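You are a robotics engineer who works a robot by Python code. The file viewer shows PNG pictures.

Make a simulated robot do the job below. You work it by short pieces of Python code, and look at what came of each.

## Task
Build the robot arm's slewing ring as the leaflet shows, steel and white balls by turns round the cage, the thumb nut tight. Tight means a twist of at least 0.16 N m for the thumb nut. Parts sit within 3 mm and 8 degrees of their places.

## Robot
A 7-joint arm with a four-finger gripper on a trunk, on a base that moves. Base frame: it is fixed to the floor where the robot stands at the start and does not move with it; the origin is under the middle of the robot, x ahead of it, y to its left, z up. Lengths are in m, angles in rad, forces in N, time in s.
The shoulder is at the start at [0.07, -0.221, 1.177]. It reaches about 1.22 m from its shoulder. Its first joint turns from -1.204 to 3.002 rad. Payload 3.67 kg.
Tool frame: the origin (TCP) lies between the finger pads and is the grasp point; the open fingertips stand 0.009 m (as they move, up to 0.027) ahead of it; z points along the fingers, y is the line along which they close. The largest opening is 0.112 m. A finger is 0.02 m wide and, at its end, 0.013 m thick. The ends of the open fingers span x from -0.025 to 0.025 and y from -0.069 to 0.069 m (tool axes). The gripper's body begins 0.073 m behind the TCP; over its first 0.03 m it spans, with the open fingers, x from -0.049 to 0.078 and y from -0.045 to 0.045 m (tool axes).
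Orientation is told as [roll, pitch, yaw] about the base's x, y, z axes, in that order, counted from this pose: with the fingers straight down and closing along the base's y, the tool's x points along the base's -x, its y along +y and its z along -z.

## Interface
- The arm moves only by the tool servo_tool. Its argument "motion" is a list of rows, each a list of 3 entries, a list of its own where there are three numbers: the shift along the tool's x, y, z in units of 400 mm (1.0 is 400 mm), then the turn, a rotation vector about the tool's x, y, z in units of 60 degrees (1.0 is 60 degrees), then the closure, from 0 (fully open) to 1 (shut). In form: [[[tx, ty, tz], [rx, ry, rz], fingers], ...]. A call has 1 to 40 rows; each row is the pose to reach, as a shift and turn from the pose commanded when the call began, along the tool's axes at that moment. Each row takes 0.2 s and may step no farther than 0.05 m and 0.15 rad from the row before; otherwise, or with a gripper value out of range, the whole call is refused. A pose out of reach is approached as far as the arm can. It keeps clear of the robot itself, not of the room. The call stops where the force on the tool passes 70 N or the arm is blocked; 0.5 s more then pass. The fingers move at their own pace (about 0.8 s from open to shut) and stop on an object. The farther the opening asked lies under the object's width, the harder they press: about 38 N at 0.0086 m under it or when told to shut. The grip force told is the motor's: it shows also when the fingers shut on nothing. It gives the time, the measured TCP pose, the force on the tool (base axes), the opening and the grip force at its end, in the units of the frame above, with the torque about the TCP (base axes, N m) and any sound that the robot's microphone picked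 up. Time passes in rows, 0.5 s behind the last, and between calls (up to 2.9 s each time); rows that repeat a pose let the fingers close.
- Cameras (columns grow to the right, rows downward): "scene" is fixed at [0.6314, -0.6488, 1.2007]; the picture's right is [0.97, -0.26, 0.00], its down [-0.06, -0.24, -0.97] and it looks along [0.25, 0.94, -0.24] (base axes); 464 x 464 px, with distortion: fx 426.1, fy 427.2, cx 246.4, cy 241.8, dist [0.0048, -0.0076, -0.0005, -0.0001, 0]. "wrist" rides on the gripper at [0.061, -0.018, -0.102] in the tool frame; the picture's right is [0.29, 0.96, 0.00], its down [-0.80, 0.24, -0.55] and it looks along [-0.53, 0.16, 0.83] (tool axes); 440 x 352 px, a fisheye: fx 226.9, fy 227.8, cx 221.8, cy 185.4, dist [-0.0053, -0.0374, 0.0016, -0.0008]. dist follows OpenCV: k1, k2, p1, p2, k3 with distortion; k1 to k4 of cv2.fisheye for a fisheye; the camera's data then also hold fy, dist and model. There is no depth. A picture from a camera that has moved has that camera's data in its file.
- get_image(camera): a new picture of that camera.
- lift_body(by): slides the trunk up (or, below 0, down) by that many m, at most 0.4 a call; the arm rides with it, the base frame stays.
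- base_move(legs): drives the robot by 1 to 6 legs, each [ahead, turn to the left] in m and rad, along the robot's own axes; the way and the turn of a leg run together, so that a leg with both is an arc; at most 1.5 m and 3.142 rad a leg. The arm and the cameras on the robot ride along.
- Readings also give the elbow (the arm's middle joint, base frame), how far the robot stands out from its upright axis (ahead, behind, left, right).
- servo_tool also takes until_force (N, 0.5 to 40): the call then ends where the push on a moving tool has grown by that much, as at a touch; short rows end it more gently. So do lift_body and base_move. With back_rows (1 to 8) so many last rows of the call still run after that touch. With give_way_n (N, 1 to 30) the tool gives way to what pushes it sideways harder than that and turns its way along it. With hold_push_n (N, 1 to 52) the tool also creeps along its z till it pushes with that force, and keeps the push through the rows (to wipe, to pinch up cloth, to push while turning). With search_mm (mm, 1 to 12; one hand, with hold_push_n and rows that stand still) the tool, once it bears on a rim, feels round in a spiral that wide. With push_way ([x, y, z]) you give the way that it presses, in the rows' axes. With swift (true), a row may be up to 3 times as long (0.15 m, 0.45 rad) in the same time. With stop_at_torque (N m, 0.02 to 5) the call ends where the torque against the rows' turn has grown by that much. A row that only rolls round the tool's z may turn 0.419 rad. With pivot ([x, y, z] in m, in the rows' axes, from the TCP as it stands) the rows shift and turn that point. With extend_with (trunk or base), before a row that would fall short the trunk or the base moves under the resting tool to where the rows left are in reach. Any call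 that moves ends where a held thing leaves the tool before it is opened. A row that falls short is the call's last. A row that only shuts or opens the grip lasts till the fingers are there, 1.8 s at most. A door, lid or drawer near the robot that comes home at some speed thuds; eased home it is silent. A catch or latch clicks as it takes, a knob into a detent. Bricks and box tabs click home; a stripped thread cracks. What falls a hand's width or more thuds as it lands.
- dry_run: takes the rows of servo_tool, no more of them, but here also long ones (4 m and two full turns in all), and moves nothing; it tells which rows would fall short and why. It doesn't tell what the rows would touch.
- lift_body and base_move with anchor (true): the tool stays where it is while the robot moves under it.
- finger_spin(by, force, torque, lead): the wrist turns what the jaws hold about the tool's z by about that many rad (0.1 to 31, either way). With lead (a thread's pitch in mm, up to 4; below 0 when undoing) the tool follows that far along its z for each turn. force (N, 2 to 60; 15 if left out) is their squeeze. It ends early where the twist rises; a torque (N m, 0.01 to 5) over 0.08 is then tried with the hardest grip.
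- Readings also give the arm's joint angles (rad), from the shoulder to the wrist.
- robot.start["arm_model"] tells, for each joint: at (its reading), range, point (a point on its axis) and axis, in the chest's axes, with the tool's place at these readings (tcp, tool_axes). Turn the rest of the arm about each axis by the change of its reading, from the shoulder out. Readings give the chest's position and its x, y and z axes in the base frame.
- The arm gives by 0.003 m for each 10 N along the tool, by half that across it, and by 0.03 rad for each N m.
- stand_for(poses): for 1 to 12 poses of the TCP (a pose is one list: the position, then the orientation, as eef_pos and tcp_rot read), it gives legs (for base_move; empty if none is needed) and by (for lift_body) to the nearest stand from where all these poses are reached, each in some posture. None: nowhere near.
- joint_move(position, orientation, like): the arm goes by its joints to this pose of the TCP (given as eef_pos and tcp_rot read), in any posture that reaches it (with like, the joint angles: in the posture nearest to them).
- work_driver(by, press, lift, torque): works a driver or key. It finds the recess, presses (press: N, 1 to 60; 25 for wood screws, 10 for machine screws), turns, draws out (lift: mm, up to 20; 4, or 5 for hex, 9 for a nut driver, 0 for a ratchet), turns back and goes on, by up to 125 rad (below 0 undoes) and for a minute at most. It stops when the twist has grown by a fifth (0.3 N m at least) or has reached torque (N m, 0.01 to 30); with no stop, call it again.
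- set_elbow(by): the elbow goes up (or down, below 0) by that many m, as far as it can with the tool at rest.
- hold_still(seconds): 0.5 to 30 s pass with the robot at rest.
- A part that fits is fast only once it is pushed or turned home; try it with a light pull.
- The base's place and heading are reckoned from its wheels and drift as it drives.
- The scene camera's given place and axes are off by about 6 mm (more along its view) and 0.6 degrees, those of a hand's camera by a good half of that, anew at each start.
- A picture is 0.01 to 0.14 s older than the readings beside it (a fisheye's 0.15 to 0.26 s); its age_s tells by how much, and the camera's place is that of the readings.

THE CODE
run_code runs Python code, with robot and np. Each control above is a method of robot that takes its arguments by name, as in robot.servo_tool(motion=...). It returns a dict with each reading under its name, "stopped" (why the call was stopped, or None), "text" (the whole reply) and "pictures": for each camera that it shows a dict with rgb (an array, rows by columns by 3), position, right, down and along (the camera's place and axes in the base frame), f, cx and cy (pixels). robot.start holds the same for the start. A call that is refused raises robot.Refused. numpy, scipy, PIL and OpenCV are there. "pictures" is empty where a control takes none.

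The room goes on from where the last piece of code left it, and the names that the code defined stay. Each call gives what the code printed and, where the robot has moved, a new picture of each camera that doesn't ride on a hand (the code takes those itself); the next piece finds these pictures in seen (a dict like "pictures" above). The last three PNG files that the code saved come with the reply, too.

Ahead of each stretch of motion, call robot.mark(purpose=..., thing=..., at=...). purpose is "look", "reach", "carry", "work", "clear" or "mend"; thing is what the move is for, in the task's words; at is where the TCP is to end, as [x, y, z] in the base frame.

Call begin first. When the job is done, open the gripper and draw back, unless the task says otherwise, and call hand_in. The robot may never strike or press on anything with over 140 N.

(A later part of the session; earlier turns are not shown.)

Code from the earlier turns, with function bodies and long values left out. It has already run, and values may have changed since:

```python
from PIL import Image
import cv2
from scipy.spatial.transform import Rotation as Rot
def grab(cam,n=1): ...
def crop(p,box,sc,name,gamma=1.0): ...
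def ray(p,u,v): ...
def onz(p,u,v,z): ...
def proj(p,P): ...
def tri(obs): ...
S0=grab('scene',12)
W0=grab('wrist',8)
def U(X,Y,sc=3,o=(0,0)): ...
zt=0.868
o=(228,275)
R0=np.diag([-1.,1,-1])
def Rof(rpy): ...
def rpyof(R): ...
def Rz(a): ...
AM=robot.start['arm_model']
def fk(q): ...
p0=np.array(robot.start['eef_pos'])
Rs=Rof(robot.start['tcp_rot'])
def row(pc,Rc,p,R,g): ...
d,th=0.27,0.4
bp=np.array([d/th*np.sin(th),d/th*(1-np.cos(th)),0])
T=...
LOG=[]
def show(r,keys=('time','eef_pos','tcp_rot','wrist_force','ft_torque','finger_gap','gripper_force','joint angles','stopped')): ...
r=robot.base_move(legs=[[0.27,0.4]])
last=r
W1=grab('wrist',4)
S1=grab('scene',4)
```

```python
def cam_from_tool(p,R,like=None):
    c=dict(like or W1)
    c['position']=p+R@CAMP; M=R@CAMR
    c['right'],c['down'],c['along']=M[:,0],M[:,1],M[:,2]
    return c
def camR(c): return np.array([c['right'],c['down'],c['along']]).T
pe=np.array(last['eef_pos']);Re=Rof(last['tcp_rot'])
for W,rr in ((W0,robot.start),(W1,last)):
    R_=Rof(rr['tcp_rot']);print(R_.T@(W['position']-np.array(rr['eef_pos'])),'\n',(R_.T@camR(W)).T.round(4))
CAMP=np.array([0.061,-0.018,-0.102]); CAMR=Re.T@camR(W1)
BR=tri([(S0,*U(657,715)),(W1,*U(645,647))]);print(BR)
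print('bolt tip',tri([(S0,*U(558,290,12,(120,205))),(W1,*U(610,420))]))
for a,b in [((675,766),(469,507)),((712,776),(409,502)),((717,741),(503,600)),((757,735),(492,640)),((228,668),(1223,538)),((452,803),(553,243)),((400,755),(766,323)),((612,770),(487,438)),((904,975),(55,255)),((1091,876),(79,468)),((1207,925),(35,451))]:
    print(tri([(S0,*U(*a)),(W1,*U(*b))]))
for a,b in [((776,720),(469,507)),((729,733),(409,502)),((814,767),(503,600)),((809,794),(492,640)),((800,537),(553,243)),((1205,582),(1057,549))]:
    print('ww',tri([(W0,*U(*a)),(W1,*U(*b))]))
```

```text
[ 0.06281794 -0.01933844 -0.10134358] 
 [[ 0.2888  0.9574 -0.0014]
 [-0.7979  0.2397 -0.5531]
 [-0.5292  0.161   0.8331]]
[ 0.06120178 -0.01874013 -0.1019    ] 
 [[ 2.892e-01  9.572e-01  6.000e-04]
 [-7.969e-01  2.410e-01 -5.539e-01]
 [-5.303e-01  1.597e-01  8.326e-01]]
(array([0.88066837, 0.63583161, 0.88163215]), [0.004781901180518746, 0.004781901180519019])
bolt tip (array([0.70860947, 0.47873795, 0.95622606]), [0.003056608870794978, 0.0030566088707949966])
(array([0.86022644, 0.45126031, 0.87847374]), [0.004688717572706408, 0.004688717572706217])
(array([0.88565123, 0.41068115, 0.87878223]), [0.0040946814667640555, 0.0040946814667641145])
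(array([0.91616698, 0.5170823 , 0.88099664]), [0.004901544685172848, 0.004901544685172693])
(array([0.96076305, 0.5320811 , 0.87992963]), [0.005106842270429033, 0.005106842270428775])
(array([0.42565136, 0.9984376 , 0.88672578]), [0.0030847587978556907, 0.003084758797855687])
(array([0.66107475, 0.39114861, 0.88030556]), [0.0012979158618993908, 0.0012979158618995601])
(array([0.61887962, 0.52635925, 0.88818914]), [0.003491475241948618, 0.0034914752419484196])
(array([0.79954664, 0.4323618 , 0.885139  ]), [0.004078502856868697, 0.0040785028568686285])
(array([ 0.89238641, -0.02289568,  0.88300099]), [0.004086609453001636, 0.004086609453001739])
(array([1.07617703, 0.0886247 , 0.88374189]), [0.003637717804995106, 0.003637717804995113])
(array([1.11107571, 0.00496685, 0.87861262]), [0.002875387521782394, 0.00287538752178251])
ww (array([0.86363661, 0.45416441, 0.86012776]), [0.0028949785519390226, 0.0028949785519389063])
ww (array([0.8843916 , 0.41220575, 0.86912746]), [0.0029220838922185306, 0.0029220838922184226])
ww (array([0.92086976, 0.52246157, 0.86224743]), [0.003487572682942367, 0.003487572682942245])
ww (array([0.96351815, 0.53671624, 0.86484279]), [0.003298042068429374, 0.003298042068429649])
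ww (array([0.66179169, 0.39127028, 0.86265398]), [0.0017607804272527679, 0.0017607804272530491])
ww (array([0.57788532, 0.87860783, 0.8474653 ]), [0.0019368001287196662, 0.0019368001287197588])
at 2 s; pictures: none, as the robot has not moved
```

```python
from scipy.spatial.transform import Slerp
uu=np.array([0.957,0.29,0]);vv=np.array([-0.29,0.957,0]);zz=np.array([0,0,1.])
BRp=BR[0]
def hit(p,u,v,P0,n):
    o,d=ray(p,u,v);return o+d*((P0-o)@n)/(d@n)
TR=hit(S0,*U(777,461),BRp,vv);print(TR)
up=(TR-BRp);nrm=np.cross(up,vv);nrm/=np.linalg.norm(nrm);print(nrm,np.linalg.norm(up))
TL=hit(S0,*U(600,447),BRp,nrm);print(TL,np.linalg.norm(TL-TR))
wv=0.34*vv
C=BRp+up/2+wv/2;print(C)
def look_pose(C,az,vert,dist,px):
    d=np.array([np.sin(vert)*np.cos(az),np.sin(vert)*np.sin(az),-np.cos(vert)])
    right=np.array([-np.sin(az),np.cos(az),0]);down=np.cross(d,right)
    Mc=np.array([right,down,d]).T
    o,dd=ray(W1,*px);dc=camR(W1).T@dd
    ax=np.cross(dc,[0,0,1.]);Q=Rot.from_rotvec(ax/np.linalg.norm(ax)*np.arccos(dc[2])).as_matrix()
    Mc=Mc@Q
    R=Mc@CAMR.T
    return C-dist*d-R@CAMP,R
pl,Rl=look_pose(C,np.radians(28),np.radians(48),0.32,(228,122))
print(pl,rpyof(Rl),'plane dist',(pl-BRp)@nrm)
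c=cam_from_tool(pl,Rl)
im=W1['rgb'].copy()
for i in np.linspace(0,1,4):
    for j in np.linspace(0,1,40):
        for P in (BRp+up*i+wv*j,BRp+up*j+wv*i):
            x,y=proj(c,P)[0]; cv2.circle(im,(int(x),int(y)),1,(255,0,0),-1)
crop(im,(0,0,440,352),2,'a.png')
def smooth(t): return t*t*(3-2*t)
def path_rows(pc,Rc,gc,wps,v=0.04,w=0.12):
    # wps: list of (p,R,g[,v]); piecewise straight, rows <= v m and w rad
    rows=[];p,R,g=pc,Rc,gc
    for wp in wps:
        p1,R1,g1=np.array(wp[0],float),wp[1],wp[2]; vv_=wp[3] if len(wp)>3 else v
        rv=Rot.from_matrix(R.T@R1).as_rotvec()
        n=max(1,int(np.ceil(max(np.linalg.norm(p1-p)/vv_,np.linalg.norm(rv)/w)-1e-6)))
        for k in range(1,n+1):
            t=k/n
            rows.append(row(pc,Rc,p+(p1-p)*t,R@Rot.from_rotvec(rv*t).as_matrix(),g+(g1-g)*t))
        p,R,g=p1,R1,g1
    return rows
rows=path_rows(pe,Re,0,[(pl,Rl,0)])
print(len(rows),robot.dry_run(motion=rows)['text'])
```

```text
[1.02759073 0.68035354 1.1419028 ]
[-0.82431073 -0.24979113  0.50805138] 0.3021741114013306
[0.90346944 1.09538733 1.14457428] 0.43320466399722124
[0.90482955 0.82078258 1.01176748]
[0.79045568 0.75588115 1.16998436] [ 0.15169145 -0.5094263   0.13743122] plane dist 0.19087371704606573
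9 every row is in reach
at 2 s; pictures: scene, a.png
```

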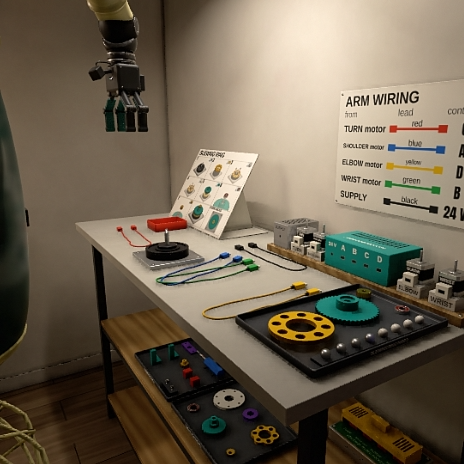

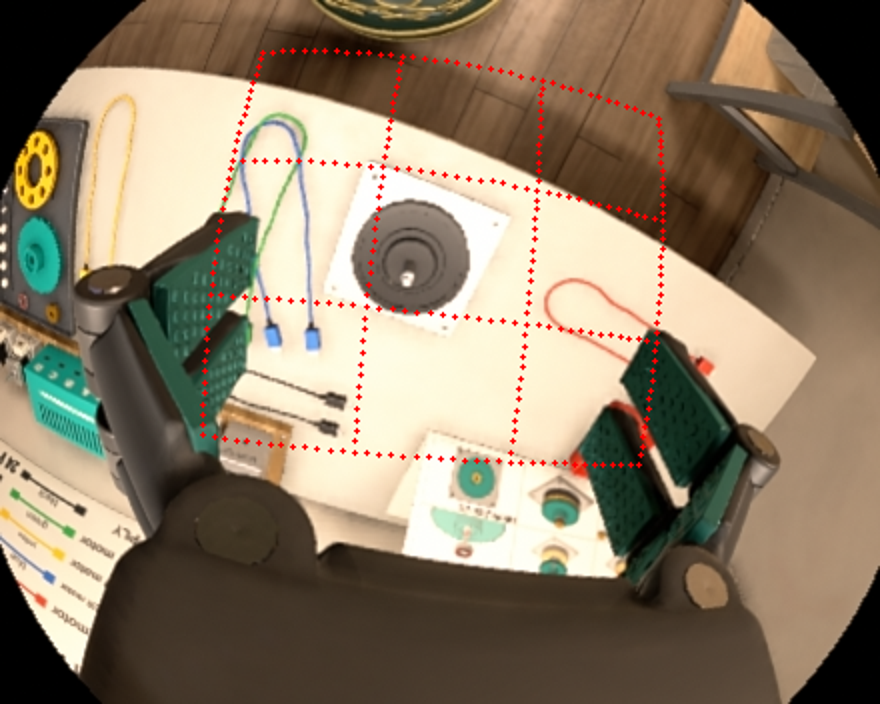

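```python
CMD={'p':pe.copy(),'R':Re.copy(),'g':0.0}
def ease_rows(wps,v=0.045,w=0.14,acc=0.02,blend=0.03,vend=None,start=None):
    # smooth path through waypoints (p,R,g) from the commanded pose; returns absolute poses
    st=start or CMD
    P=[st['p']]+[np.array(x[0],float) for x in wps];Rr=[st['R']]+[x[1] for x in wps];G=[st['g']]+[x[2] for x in wps]
    L=[max(np.linalg.norm(P[i+1]-P[i]),np.linalg.norm(Rot.from_matrix(Rr[i].T@Rr[i+1]).as_rotvec())*v/w,1e-6) for i in range(len(wps))]
    Sx=np.concatenate([[0],np.cumsum(L)]);sl=Slerp(Sx,Rot.from_matrix(np.array(Rr)));P=np.array(P)
    def pos(s):
        for i in range(1,len(Sx)-1):
            b=min(blend,L[i-1]/2,L[i]/2)
            if b>0 and abs(s-Sx[i])<b:
                t=(s-Sx[i]+b)/(2*b);a=P[i]+(P[i-1]-P[i])*b/L[i-1];c=P[i]+(P[i+1]-P[i])*b/L[i]
                return (1-t)**2*a+2*t*(1-t)*P[i]+t*t*c
        return np.array([np.interp(s,Sx,P[:,k]) for k in range(3)])
    tot=Sx[-1];ve=vend or acc*0.5
    for n in range(1,200):
        k=np.arange(n);st_=np.minimum(np.minimum(v,acc*(k+1)),ve+acc*(n-1-k)*0.6)
        if st_.sum()>=tot-1e-9:break
    ss=np.minimum(np.cumsum(st_)*tot/st_.sum(),tot)
    return [(pos(s),sl(s).as_matrix(),float(np.interp(s,Sx,G))) for s in ss]
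def send(poses,dry=False,**kw):
    global last
    rows=[row(CMD['p'],CMD['R'],*x) for x in poses]
    if dry: return robot.dry_run(motion=rows)['text']
    r=robot.servo_tool(motion=rows,**kw);last=r
    if r['stopped']:
        CMD.update(p=np.array(r['eef_pos']),R=Rof(r['tcp_rot']))
        print('STOPPED:',r['stopped'])
    else: CMD.update(p=poses[-1][0].copy(),R=poses[-1][1].copy(),g=poses[-1][2])
    LOG.append((dict(CMD),{k:v for k,v in r.items() if k!='pictures'}))
    return r
def go(wps,dry=False,kw={},**k): return send(ease_rows(wps,**k),dry=dry,**kw)
SHOTS={}
def shot(name,n=4):
    W=grab('wrist',n);W['cmd']=dict(CMD);W['rd']={k:v for k,v in last.items() if k not in('pictures','text')};SHOTS[name]=W
    Rc=camR(W)@CAMR.T;pc=W['position']-Rc@CAMP
    print(name,'cmd',CMD['p'].round(4),rpyof(CMD['R']).round(4),'| read',last['eef_pos'],last['tcp_rot'],'| cam',pc.round(4),rpyof(Rc).round(4))
    return W
W1['cmd']=dict(CMD);W1['rd']=last;SHOTS['W1']=W1
C=BRp+up/2+0.185*vv
pl,Rl=look_pose(C,np.radians(26),np.radians(48),0.32,(226,116))
robot.mark(purpose='look',thing='leaflet',at=list(map(float,pl)))
r=go([(pl,Rl,0)]);print(r['text'])
W2=shot('W2',8)
Image.fromarray(W2['rgb'][0:260,90:370][::-1,::-1]).resize((1400,1300),Image.LANCZOS).save('a.png')
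```

```text
time: 7.9
eef_pos: [0.7857, 0.7753, 1.1729]
tcp_rot: [0.166, -0.536, 0.102]
wrist_force: [0.1, -0.1, -1.0]
ft_torque: [0.02, -0.01, -0.01]
finger_gap: 0.1118
gripper_force: 0.1
joint angles: [2.075, -0.394, 1.293, 1.007, -1.47, -1.312, 1.646]
elbow: [0.7041, 0.2494, 1.3931]
joints allow a turn about the tool's z of: [1.222, -4.538]
trunk travel left (down, up): [-0.625, 0.215]
robot x, y, heading: [0.2663, 0.0546, 0.389]
stands out: [0.799, 0.28, 0.548, 0.309]
chest position: [0.2644, 0.0528, 1.1788]
chest axes: [[0.9239, 0.3826, -0.0004], [-0.3826, 0.9239, 0.0001], [0.0004, 0.0001, 1.0]]
W2 cmd [0.7848 0.7759 1.1728] [ 0.1672 -0.5326  0.1023] | read [0.7857, 0.7753, 1.1729] [0.166, -0.536, 0.102] | cam [0.7875 0.7749 1.1719] [ 0.1698 -0.534   0.0982]
at 8 s; pictures: scene, a.png
```

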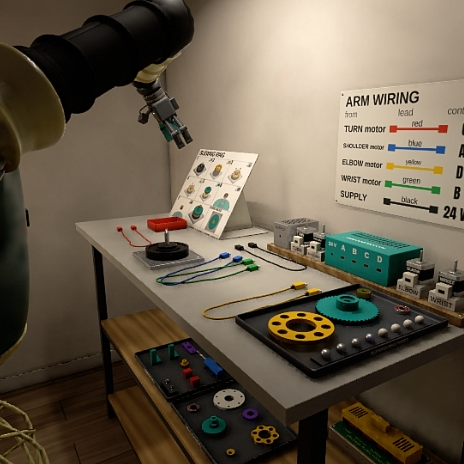

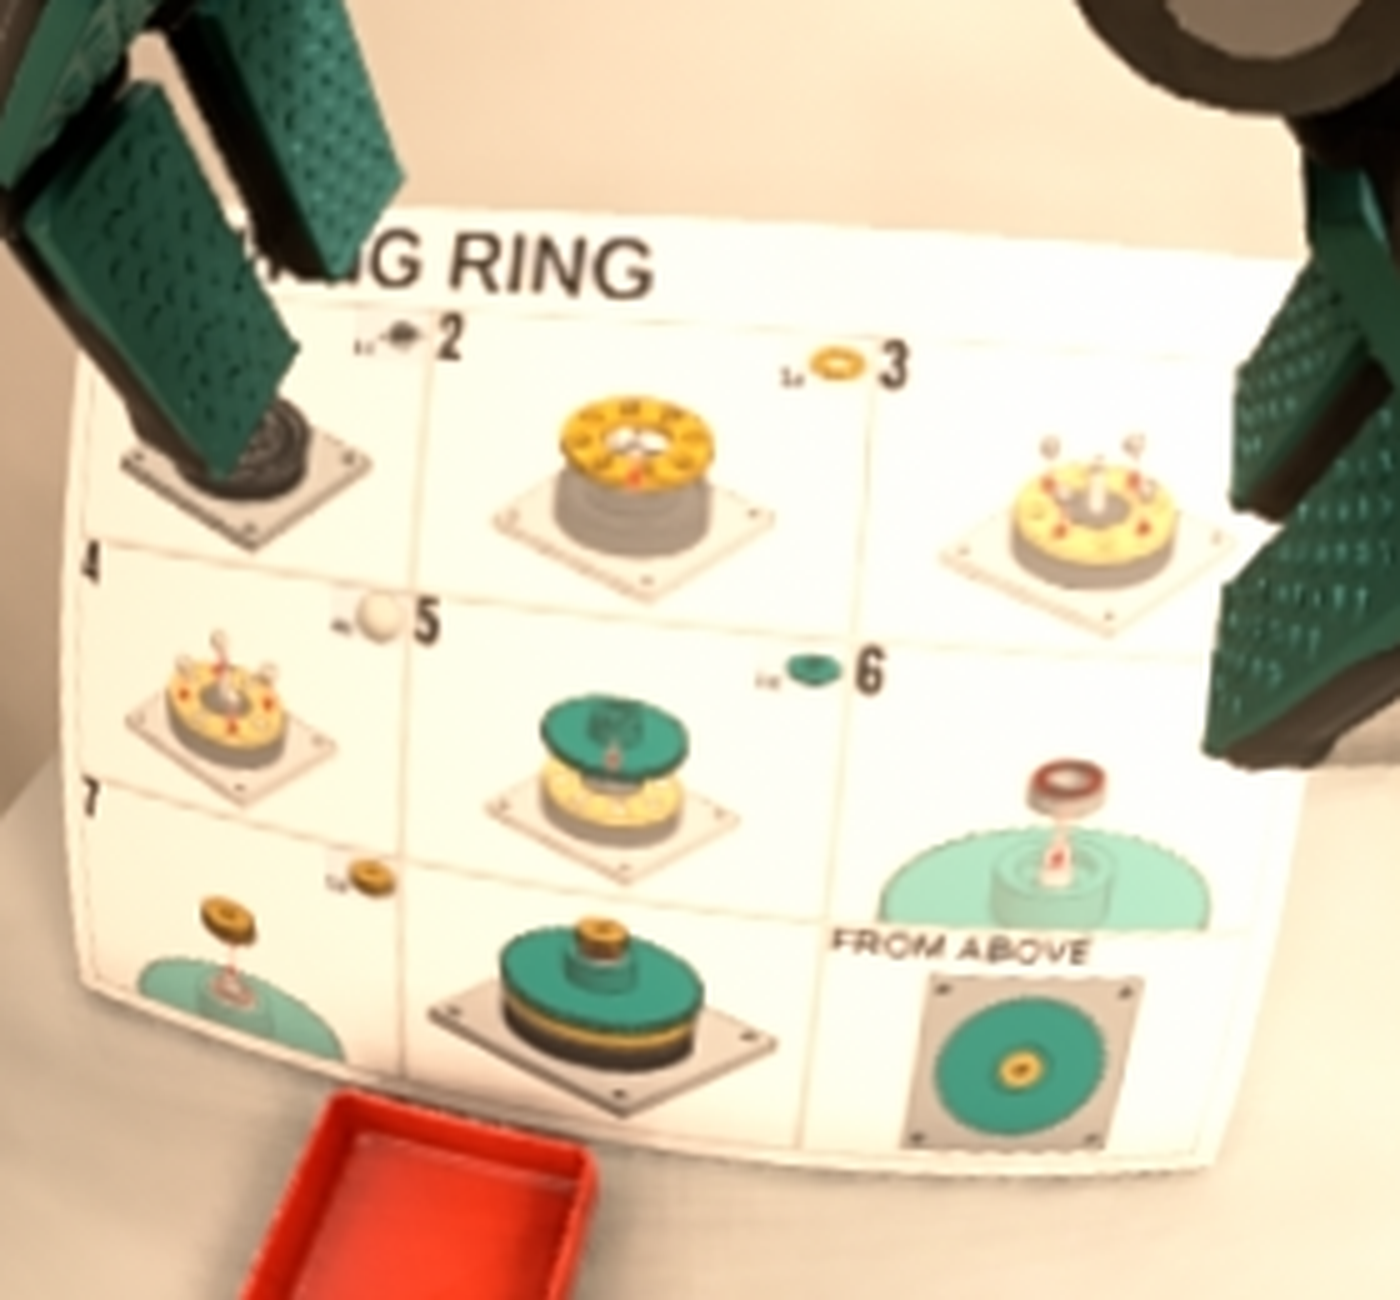

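```python
YB=0.293
RB=Rof([0,0,YB])
robot.mark(purpose='reach',thing='cage',at=[0.892,-0.022,0.90])
r=go([([0.89,-0.022,1.03],RB,0)]);print(r['text'])
W3=shot('W3',8)
crop(W3,(60,0,380,280),4.5,'a.png',0.8)
```

```text
time: 13.2
eef_pos: [0.8929, -0.0217, 1.0307]
tcp_rot: [-0.002, -0.002, 0.294]
wrist_force: [-0.4, 0.4, 0.8]
ft_torque: [-0.01, -0.02, 0.01]
finger_gap: 0.1118
gripper_force: 0.0
joint angles: [2.171, 1.19, 1.056, 2.26, -1.377, -1.477, 1.105]
elbow: [0.7723, -0.4853, 1.2906]
joints allow a turn about the tool's z of: [1.92, -4.014]
trunk travel left (down, up): [-0.625, 0.215]
robot x, y, heading: [0.2663, 0.0545, 0.389]
stands out: [0.608, 0.28, 0.3, 0.782]
chest position: [0.2654, 0.0527, 1.1789]
chest axes: [[0.924, 0.3825, -0.0002], [-0.3825, 0.924, 0.0006], [0.0004, -0.0005, 1.0]]
W3 cmd [ 0.89  -0.022  1.03 ] [ 0.    -0.     0.293] | read [0.8929, -0.0217, 1.0307] [-0.002, -0.002, 0.294] | cam [ 0.8914 -0.0234  1.0305] [-0.002  -0.0012  0.2916]
at 13 s; pictures: scene, a.png
```

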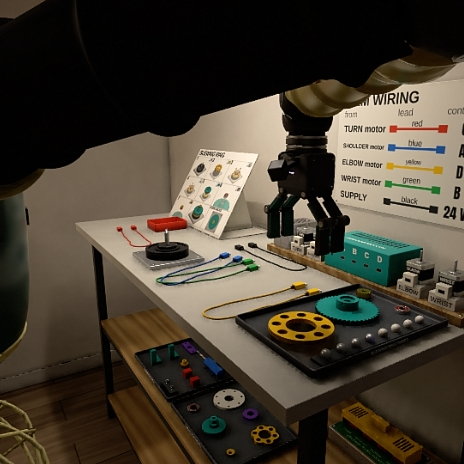

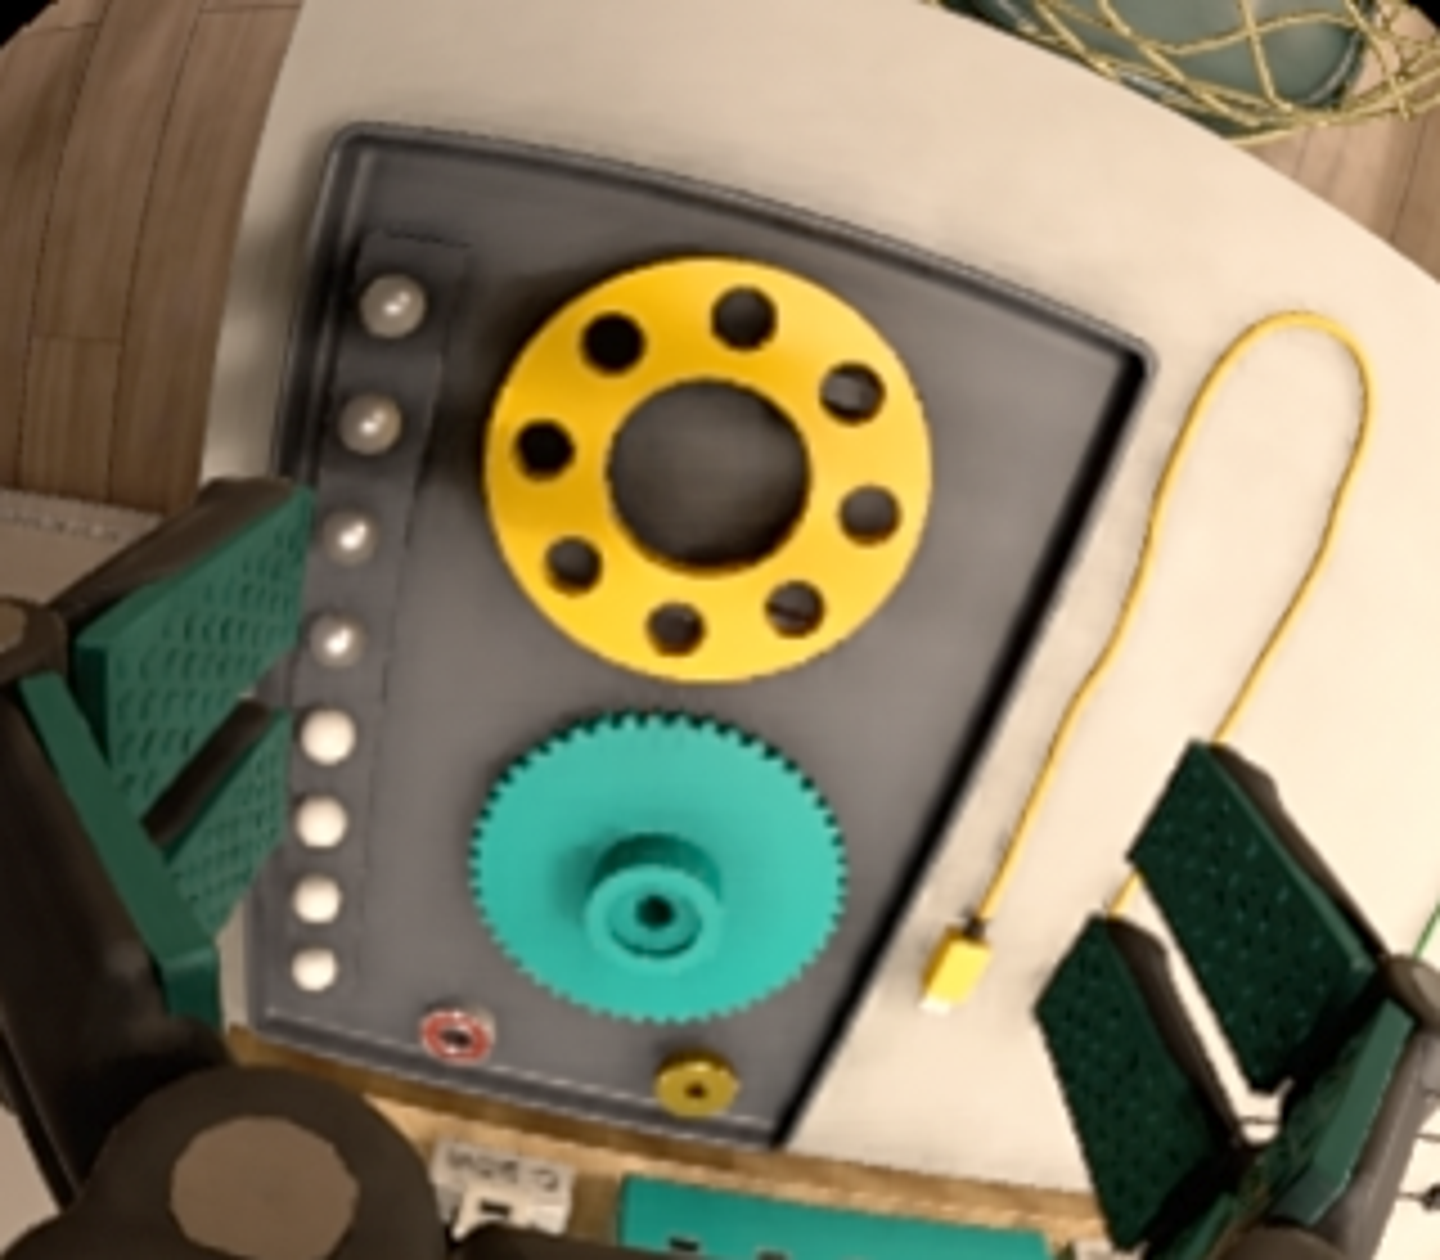

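```python
from scipy.ndimage import map_coordinates, gaussian_filter1d
from scipy.optimize import least_squares
def samp(img,pts): return map_coordinates(img,[pts[...,1],pts[...,0]],order=1,mode='nearest')
def circ3(c,r,th): return np.array(c)+r*np.stack([np.cos(th),np.sin(th),0*th],1)
def edges(p,chan,c,r,th,sign,w=3.0,minc=10):
    # subpixel edge points near the projected horizontal circle; sign=+1: chan rises outward
    a=proj(p,circ3(c,r,th));t=proj(p,circ3(c,r,th+0.01))-proj(p,circ3(c,r,th-0.01))
    n=np.stack([t[:,1],-t[:,0]],1);n/=np.linalg.norm(n,axis=1)[:,None]
    out=proj(p,circ3(c,r*1.02,th))-a;n*=np.sign((n*out).sum(1))[:,None]
    s=np.arange(-w-1.5,w+1.51,0.1)
    prof=samp(chan,a[:,None]+s[None,:,None]*n[:,None])
    d=gaussian_filter1d(prof,6,axis=1,order=1)*10
    d=np.abs(d) if sign==0 else d*sign
    d[:,np.abs(s)>w]=-1e9
    k=d.argmax(1);ok=(d[np.arange(len(k)),k]>minc)&(np.abs(s[k])<w-0.15)
    return (a+s[k][:,None]*n)[ok]
def rays(p,px):
    K=np.array([[p['f'],0,p['cx']],[0,p['fy'],p['cy']],[0,0,1.]]);pt=np.array(px,float).reshape(-1,1,2)
    q=(cv2.fisheye.undistortPoints(pt,K,np.array(p['dist'],float)) if p['model']=='fisheye' else cv2.undistortPoints(pt,K,np.array(p['dist'],float)))[:,0]
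    d=np.c_[q,np.ones(len(q))]@camR(p).T
    return d/np.linalg.norm(d,axis=1)[:,None]
def onzs(p,px,z):
    d=rays(p,px);o=np.array(p['position']);return o+d*((z-o[2])/d[:,2])[:,None]
def fitc(p,px,z,r=None):
    Q=onzs(p,px,z)[:,:2];c0=Q.mean(0)
    if r is None:
        s=least_squares(lambda x:(np.linalg.norm(Q-x[:2],axis=1)-x[2])*1000,[*c0,np.linalg.norm(Q-c0,axis=1).mean()],loss='soft_l1',f_scale=0.3);x=s.x
    else:
        s=least_squares(lambda x:(np.linalg.norm(Q-x[:2],axis=1)-r)*1000,c0,loss='soft_l1',f_scale=0.3);x=[*s.x,r]
    return np.array([x[0],x[1],z]),x[2],np.median(np.abs(s.fun))
TH=np.linspace(0,2*np.pi,72,endpoint=False)
def findc(p,chan,c,r,sign,th=TH,it=3,w=3.0,fix=False,minc=10):
    for i in range(it):
        px=edges(p,chan,c,r,th,sign,w if i<it-1 else min(w,2.0),minc);c,r,e=fitc(p,px,c[2],r if fix else None)
    return c,r,e,px
def yel(p): f=p['f32'];return (f[...,0]+f[...,1])/2-f[...,2]
def lum(p): return p['f32'].mean(2)
def overlay(p,box,sc,name,pts=(),curves=(),gamma=0.8):
    x0,y0,x1,y1=box;a=(255*(p['rgb'][y0:y1,x0:x1]/255.)**gamma).astype(np.uint8)
    im=np.array(Image.fromarray(a).resize((int((x1-x0)*sc),int((y1-y0)*sc)),Image.BICUBIC))
    f=lambda q:((np.array(q)-[x0,y0]+0.5)*sc-0.5)
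    for q in pts:
        for x,y in f(np.atleast_2d(q)): cv2.circle(im,(int(round(x)),int(round(y))),2,(255,0,255),-1)
    for q in curves: cv2.polylines(im,[np.round(f(q)).astype(np.int32)],True,(255,0,0),1,cv2.LINE_AA)
    Image.fromarray(im).save(name)
def U3(X,Y): return U(X,Y,4.5,(60,0))
for z in (0.885,0.89,0.895):
    c=onz(W3,*U3(708,475),z)
    co=findc(W3,yel(W3),c,0.054,-1,w=5);ci=findc(W3,yel(W3),c,0.025,1,w=5)
    print(z,co[:3],ci[:3])
hp=[(745,318),(853,393),(870,515),(795,608),(676,629),(574,566),(544,448),(613,343)]
HC=[findc(W3,yel(W3),onz(W3,*U3(*h),0.89),0.0075,1,th=TH[::3]) for h in hp]
for h in HC: print(h[0].round(4),round(h[1],4),round(h[2],2),np.linalg.norm(h[0]-co[0]*[1,1,0]-[0,0,0.89]).round(4))
overlay(W3,(120,30,290,170),8,'a.png',pts=[co[3],ci[3]]+[h[3] for h in HC],gamma=0.6)
crop(S0,(255,300,345,360),14,'b.png',0.5)
crop(W1,(0,50,60,180),9,'c.png',0.8)
```

```text
0.885 (array([ 0.89170084, -0.03005652,  0.885     ]), np.float64(0.0551449864440984), np.float64(0.08417690682183815)) (array([ 0.89133397, -0.0302517 ,  0.885     ]), np.float64(0.02515722940905382), np.float64(0.1419681528457145))
0.89 (array([ 0.89061474, -0.03062161,  0.89      ]), np.float64(0.05402878435048276), np.float64(0.08400135933879851)) (array([ 0.89024586, -0.03080868,  0.89      ]), np.float64(0.02464724748057724), np.float64(0.13858157974015392))
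0.895 (array([ 0.88953599, -0.03118594,  0.895     ]), np.float64(0.05291733808849679), np.float64(0.08237240725077893)) (array([ 0.88917402, -0.03136877,  0.895     ]), np.float64(0.024140512134716068), np.float64(0.13285098948781665))
[ 0.8531 -0.0452  0.89  ] 0.0075 0.11 0.0391
[ 0.8537 -0.0144  0.89  ] 0.0073 0.12 0.0396
[0.8759 0.0069 0.89  ] 0.0073 0.05 0.0404
[0.9065 0.0062 0.89  ] 0.0073 0.12 0.0411
[ 0.9279 -0.016   0.89  ] 0.0071 0.14 0.0413
[ 0.9272 -0.0469  0.89  ] 0.0073 0.14 0.0408
[ 0.9054 -0.0679  0.89  ] 0.0072 0.22 0.04
[ 0.8743 -0.0673  0.89  ] 0.0073 0.08 0.0392
at 13 s; pictures: a.png, b.png, c.png
```

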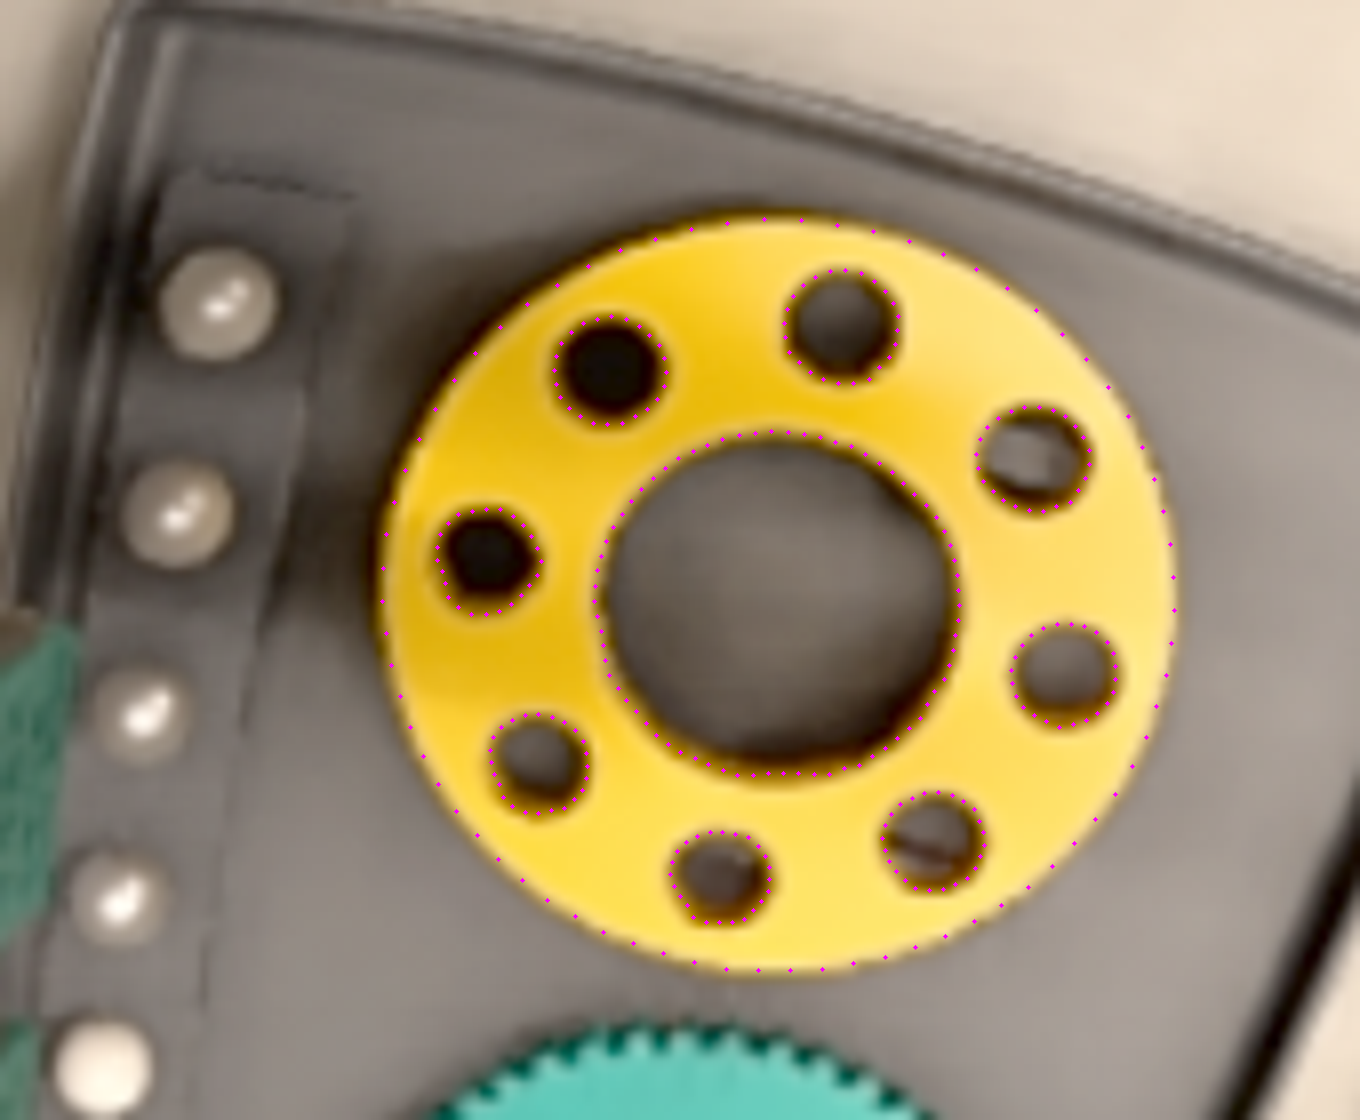

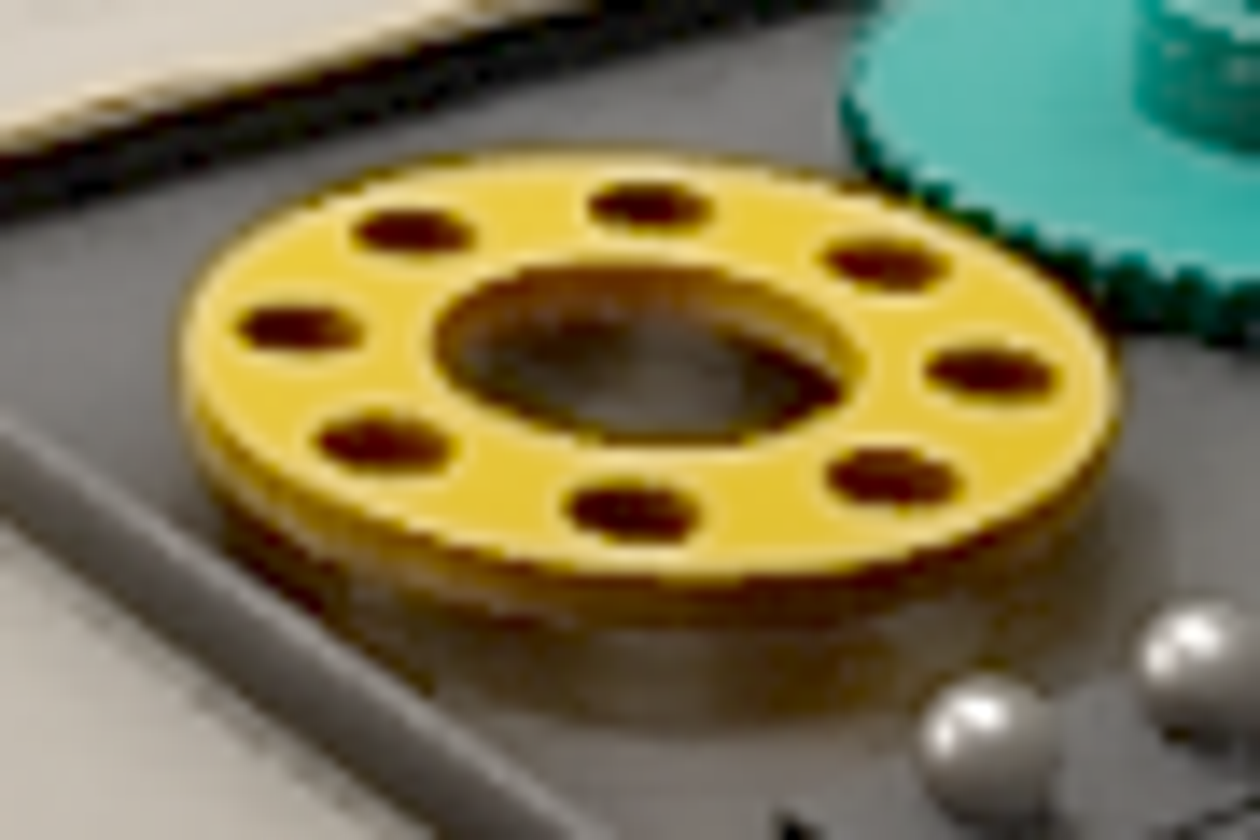

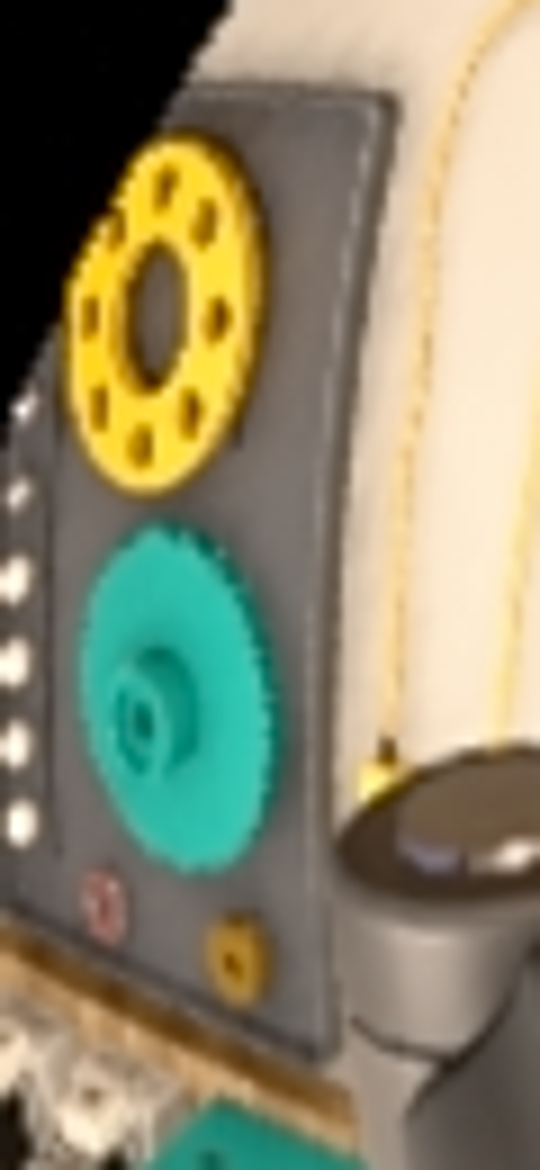

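```python
TC=dict(W3);TC['position']=CAMP.copy();TC['right'],TC['down'],TC['along']=CAMR.T
def padcurves(c,gap,zt,L=0.04):
    cs=[]
    for sy in(-1,1):
        for x0,x1 in((0.005,0.025),(-0.025,-0.005)):
            P=np.array([[x0,sy*gap/2,zt],[x1,sy*gap/2,zt],[x1,sy*gap/2,zt-L],[x0,sy*gap/2,zt-L]])
            Q=np.concatenate([np.linspace(P[i],P[(i+1)%4],8) for i in range(4)]);cs.append(proj(c,Q))
    return cs
overlay(W2,(60,95,150,235),10,'a.png',curves=padcurves(TC,0.1118,0.009),gamma=0.6)
overlay(W3,(275,150,385,290),10,'b.png',curves=padcurves(TC,0.1118,0.009),gamma=0.45)
S3=grab('scene',8)
crop(S3,(255,140,365,270),10,'c.png',0.5)
```

```text
at 13 s; pictures: a.png, b.png, c.png
```

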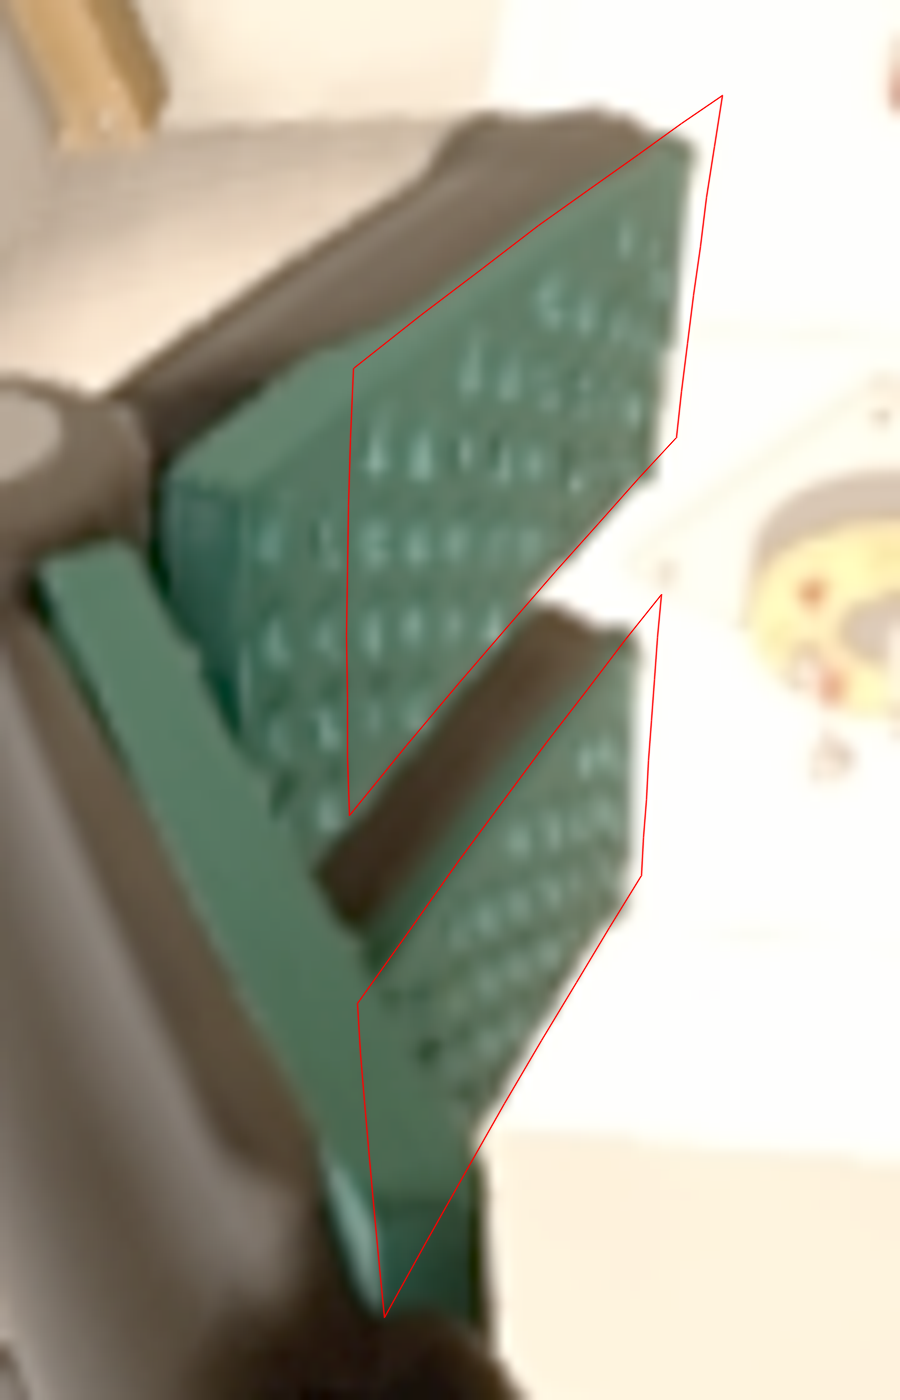

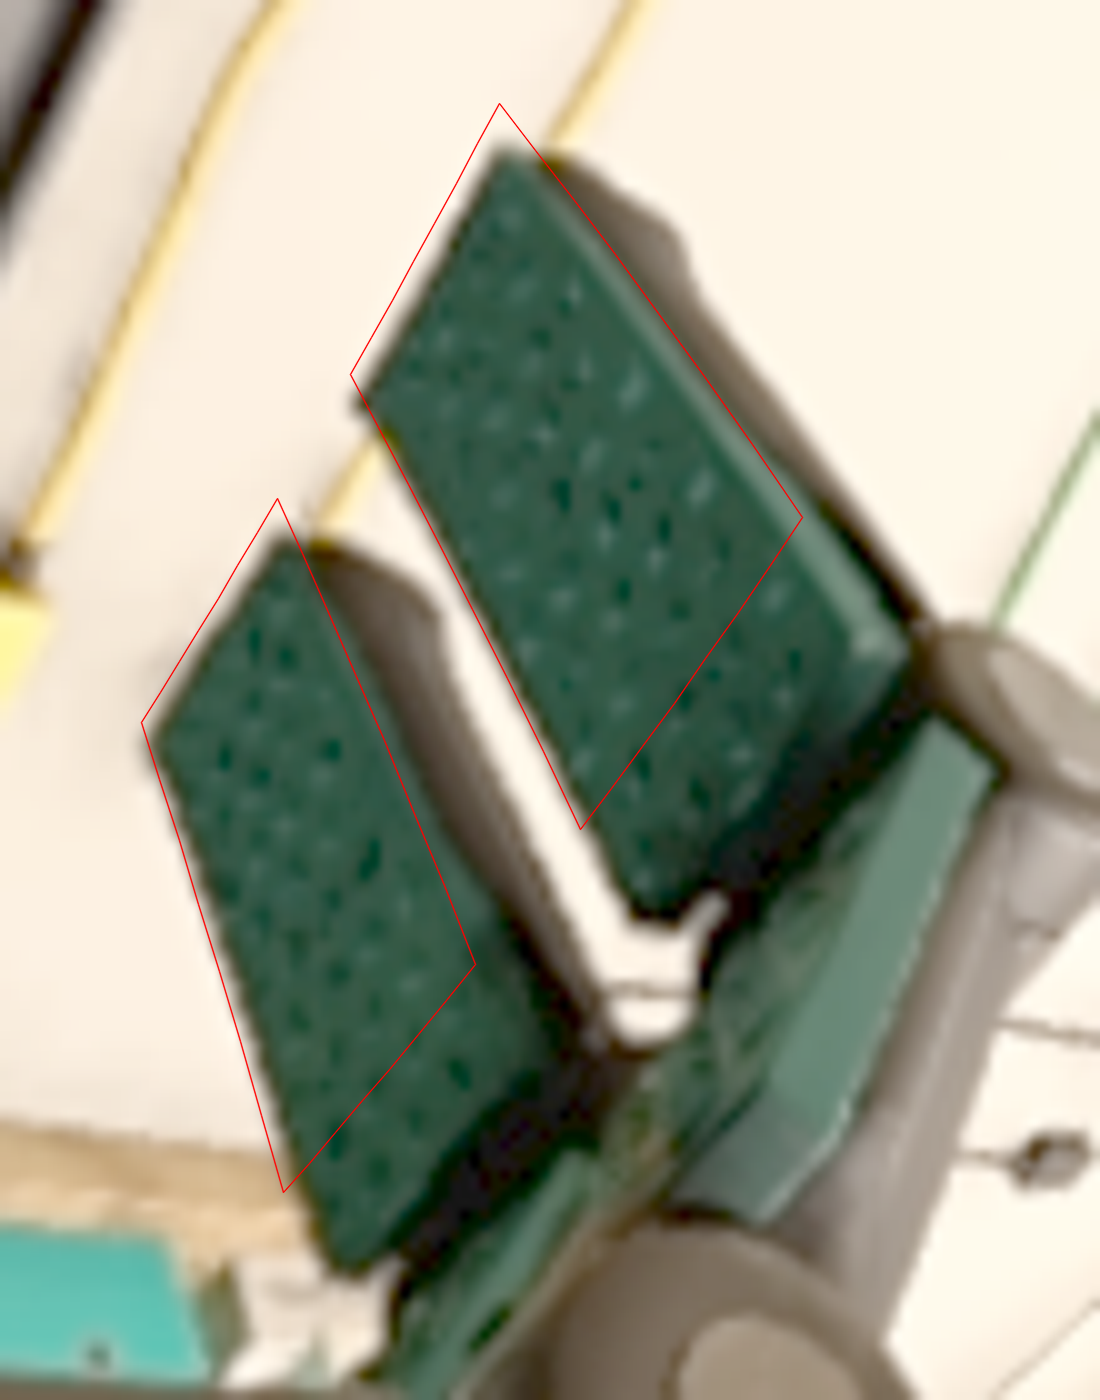

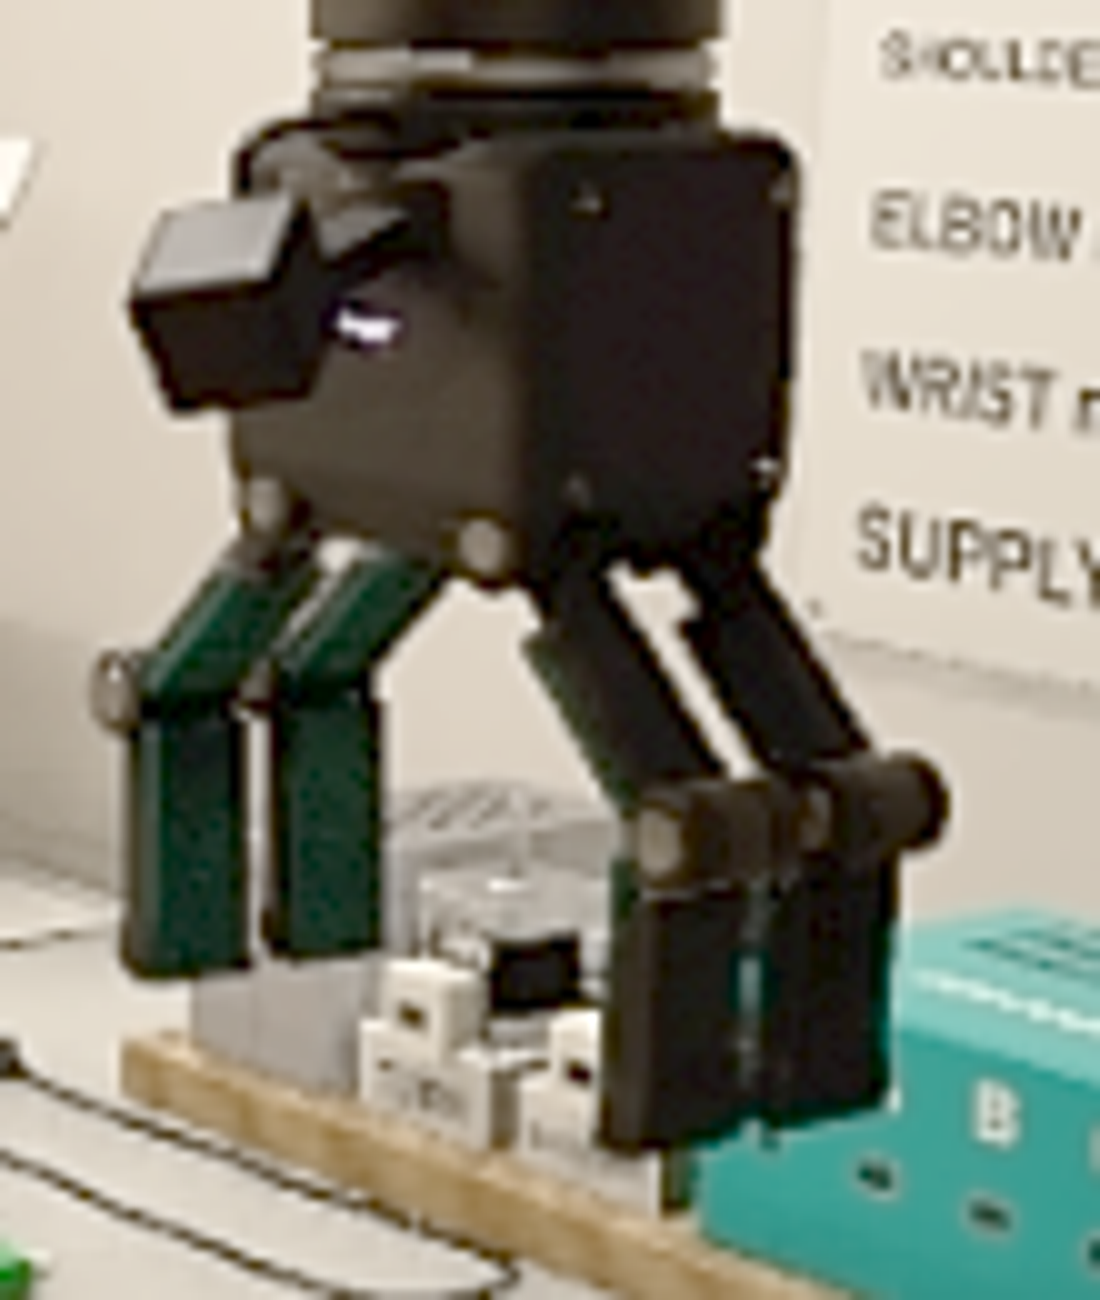

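```python
def fkworld(rd):
    p,R,_=fk(rd['joint angles']);A=np.array(rd['chest axes']).T
    return np.array(rd['chest position'])+A@p,A@R
for n,W in SHOTS.items():
    p,R=fkworld(W['rd']);print(n,'fk',p.round(4),rpyof(R).round(4),'read',W['rd']['eef_pos'],W['rd']['tcp_rot'])
    R_=Rof(W['rd']['tcp_rot']);print('   ',(R_.T@(W['position']-np.array(W['rd']['eef_pos']))).round(4),Rot.from_matrix(R_.T@camR(W)@CAMR.T).as_rotvec().round(4))
# pad edges in the picture
def line_edges(chan,a,b,sign,n=10,w=3):
    a=np.array(a);b=np.array(b);t=(b-a)/np.linalg.norm(b-a);nn=np.array([t[1],-t[0]])
    A=a+np.linspace(0.15,0.85,n)[:,None]*(b-a);s=np.arange(-w-1.5,w+1.51,0.1)
    prof=samp(chan,A[:,None]+s[None,:,None]*nn);d=np.abs(gaussian_filter1d(prof,6,axis=1,order=1));d[:,np.abs(s)>w]=0
    return A+s[d.argmax(1)][:,None]*nn
UL=lambda X,Y:U(X,Y,10,(60,95));UR=lambda X,Y:U(X,Y,10,(275,150))
PE=[] # (pixels, side, kind, x)
for W in (W2,):
    g=(W['f32'][...,0]/255)**2.2*255
    g=W['f32'][...,0]
    PE+= [(line_edges(g,UL(692,150),UL(655,480),0),-1,'tip',None),(line_edges(g,UL(638,640),UL(625,910),0),-1,'tip',None),
          (line_edges(g,UL(655,480),UL(545,595),0),-1,'long',0.005),(line_edges(g,UL(625,910),UL(480,1130),0),-1,'long',-0.025)]
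for W in (W3,):
    g=W['f32'][...,0]
    PE+= [(line_edges(g,UR(503,145),UR(355,403),0),1,'tip',None),(line_edges(g,UR(283,535),UR(145,745),0),1,'tip',None),
          (line_edges(g,UR(390,470),UR(625,905),0),1,'long',0.005),(line_edges(g,UR(145,745),UR(270,1120),0),1,'long',-0.025)]
for px,sy,kind,x in PE:
    d=rays(TC,px);Q=CAMP+d*((sy*0.0559-CAMP[1])/d[:,1])[:,None]
    print(sy,kind,x,(Q[:,2] if kind=='tip' else Q[:,0]).round(4))
```

```text
W1 fk [0.6244 0.4518 1.2071] [0.     0.0006 0.3918] read [0.6242, 0.4532, 1.2061] [0.0, 0.0, 0.392]
    [ 0.0612 -0.0187 -0.1019] [0. 0. 0.]
W2 fk [0.7869 0.7751 1.1739] [ 0.1682 -0.5334  0.1001] read [0.7857, 0.7753, 1.1729] [0.166, -0.536, 0.102]
    [ 0.0599 -0.0188 -0.1004] [-0.0018  0.0015  0.0035]
W3 fk [ 0.8926 -0.0212  1.0297] [-0.0015 -0.0014  0.2921] read [0.8929, -0.0217, 1.0307] [-0.002, -0.002, 0.294]
    [ 0.0629 -0.019  -0.1019] [-0.      0.0008  0.0024]
-1 tip None [0.006  0.0061 0.0061 0.0064 0.0066 0.007  0.006  0.006  0.006  0.0057]
-1 tip None [0.0058 0.0058 0.0059 0.0062 0.0064 0.0063 0.0065 0.0069 0.0067 0.0064]
-1 long 0.005 [0.0046 0.0047 0.0046 0.0045 0.0046 0.0046 0.0046 0.0045 0.0048 0.005 ]
-1 long -0.025 [-0.0243 -0.0241 -0.0243 -0.024  -0.0245 -0.024  -0.024  -0.0242 -0.0242
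 -0.0245]
1 tip None [0.0076 0.0074 0.0075 0.0074 0.0073 0.0073 0.0074 0.0075 0.0074 0.0075]
1 tip None [0.0076 0.0076 0.0076 0.0077 0.0079 0.0081 0.008  0.0079 0.008  0.0078]
1 long 0.005 [0.0046 0.0047 0.0047 0.0047 0.0048 0.0047 0.0048 0.0049 0.005  0.005 ]
1 long -0.025 [-0.025  -0.0252 -0.0249 -0.0251 -0.0248 -0.0248 -0.0247 -0.0247 -0.0245
 -0.0246]
at 13 s; pictures: none, as the robot has not moved
```

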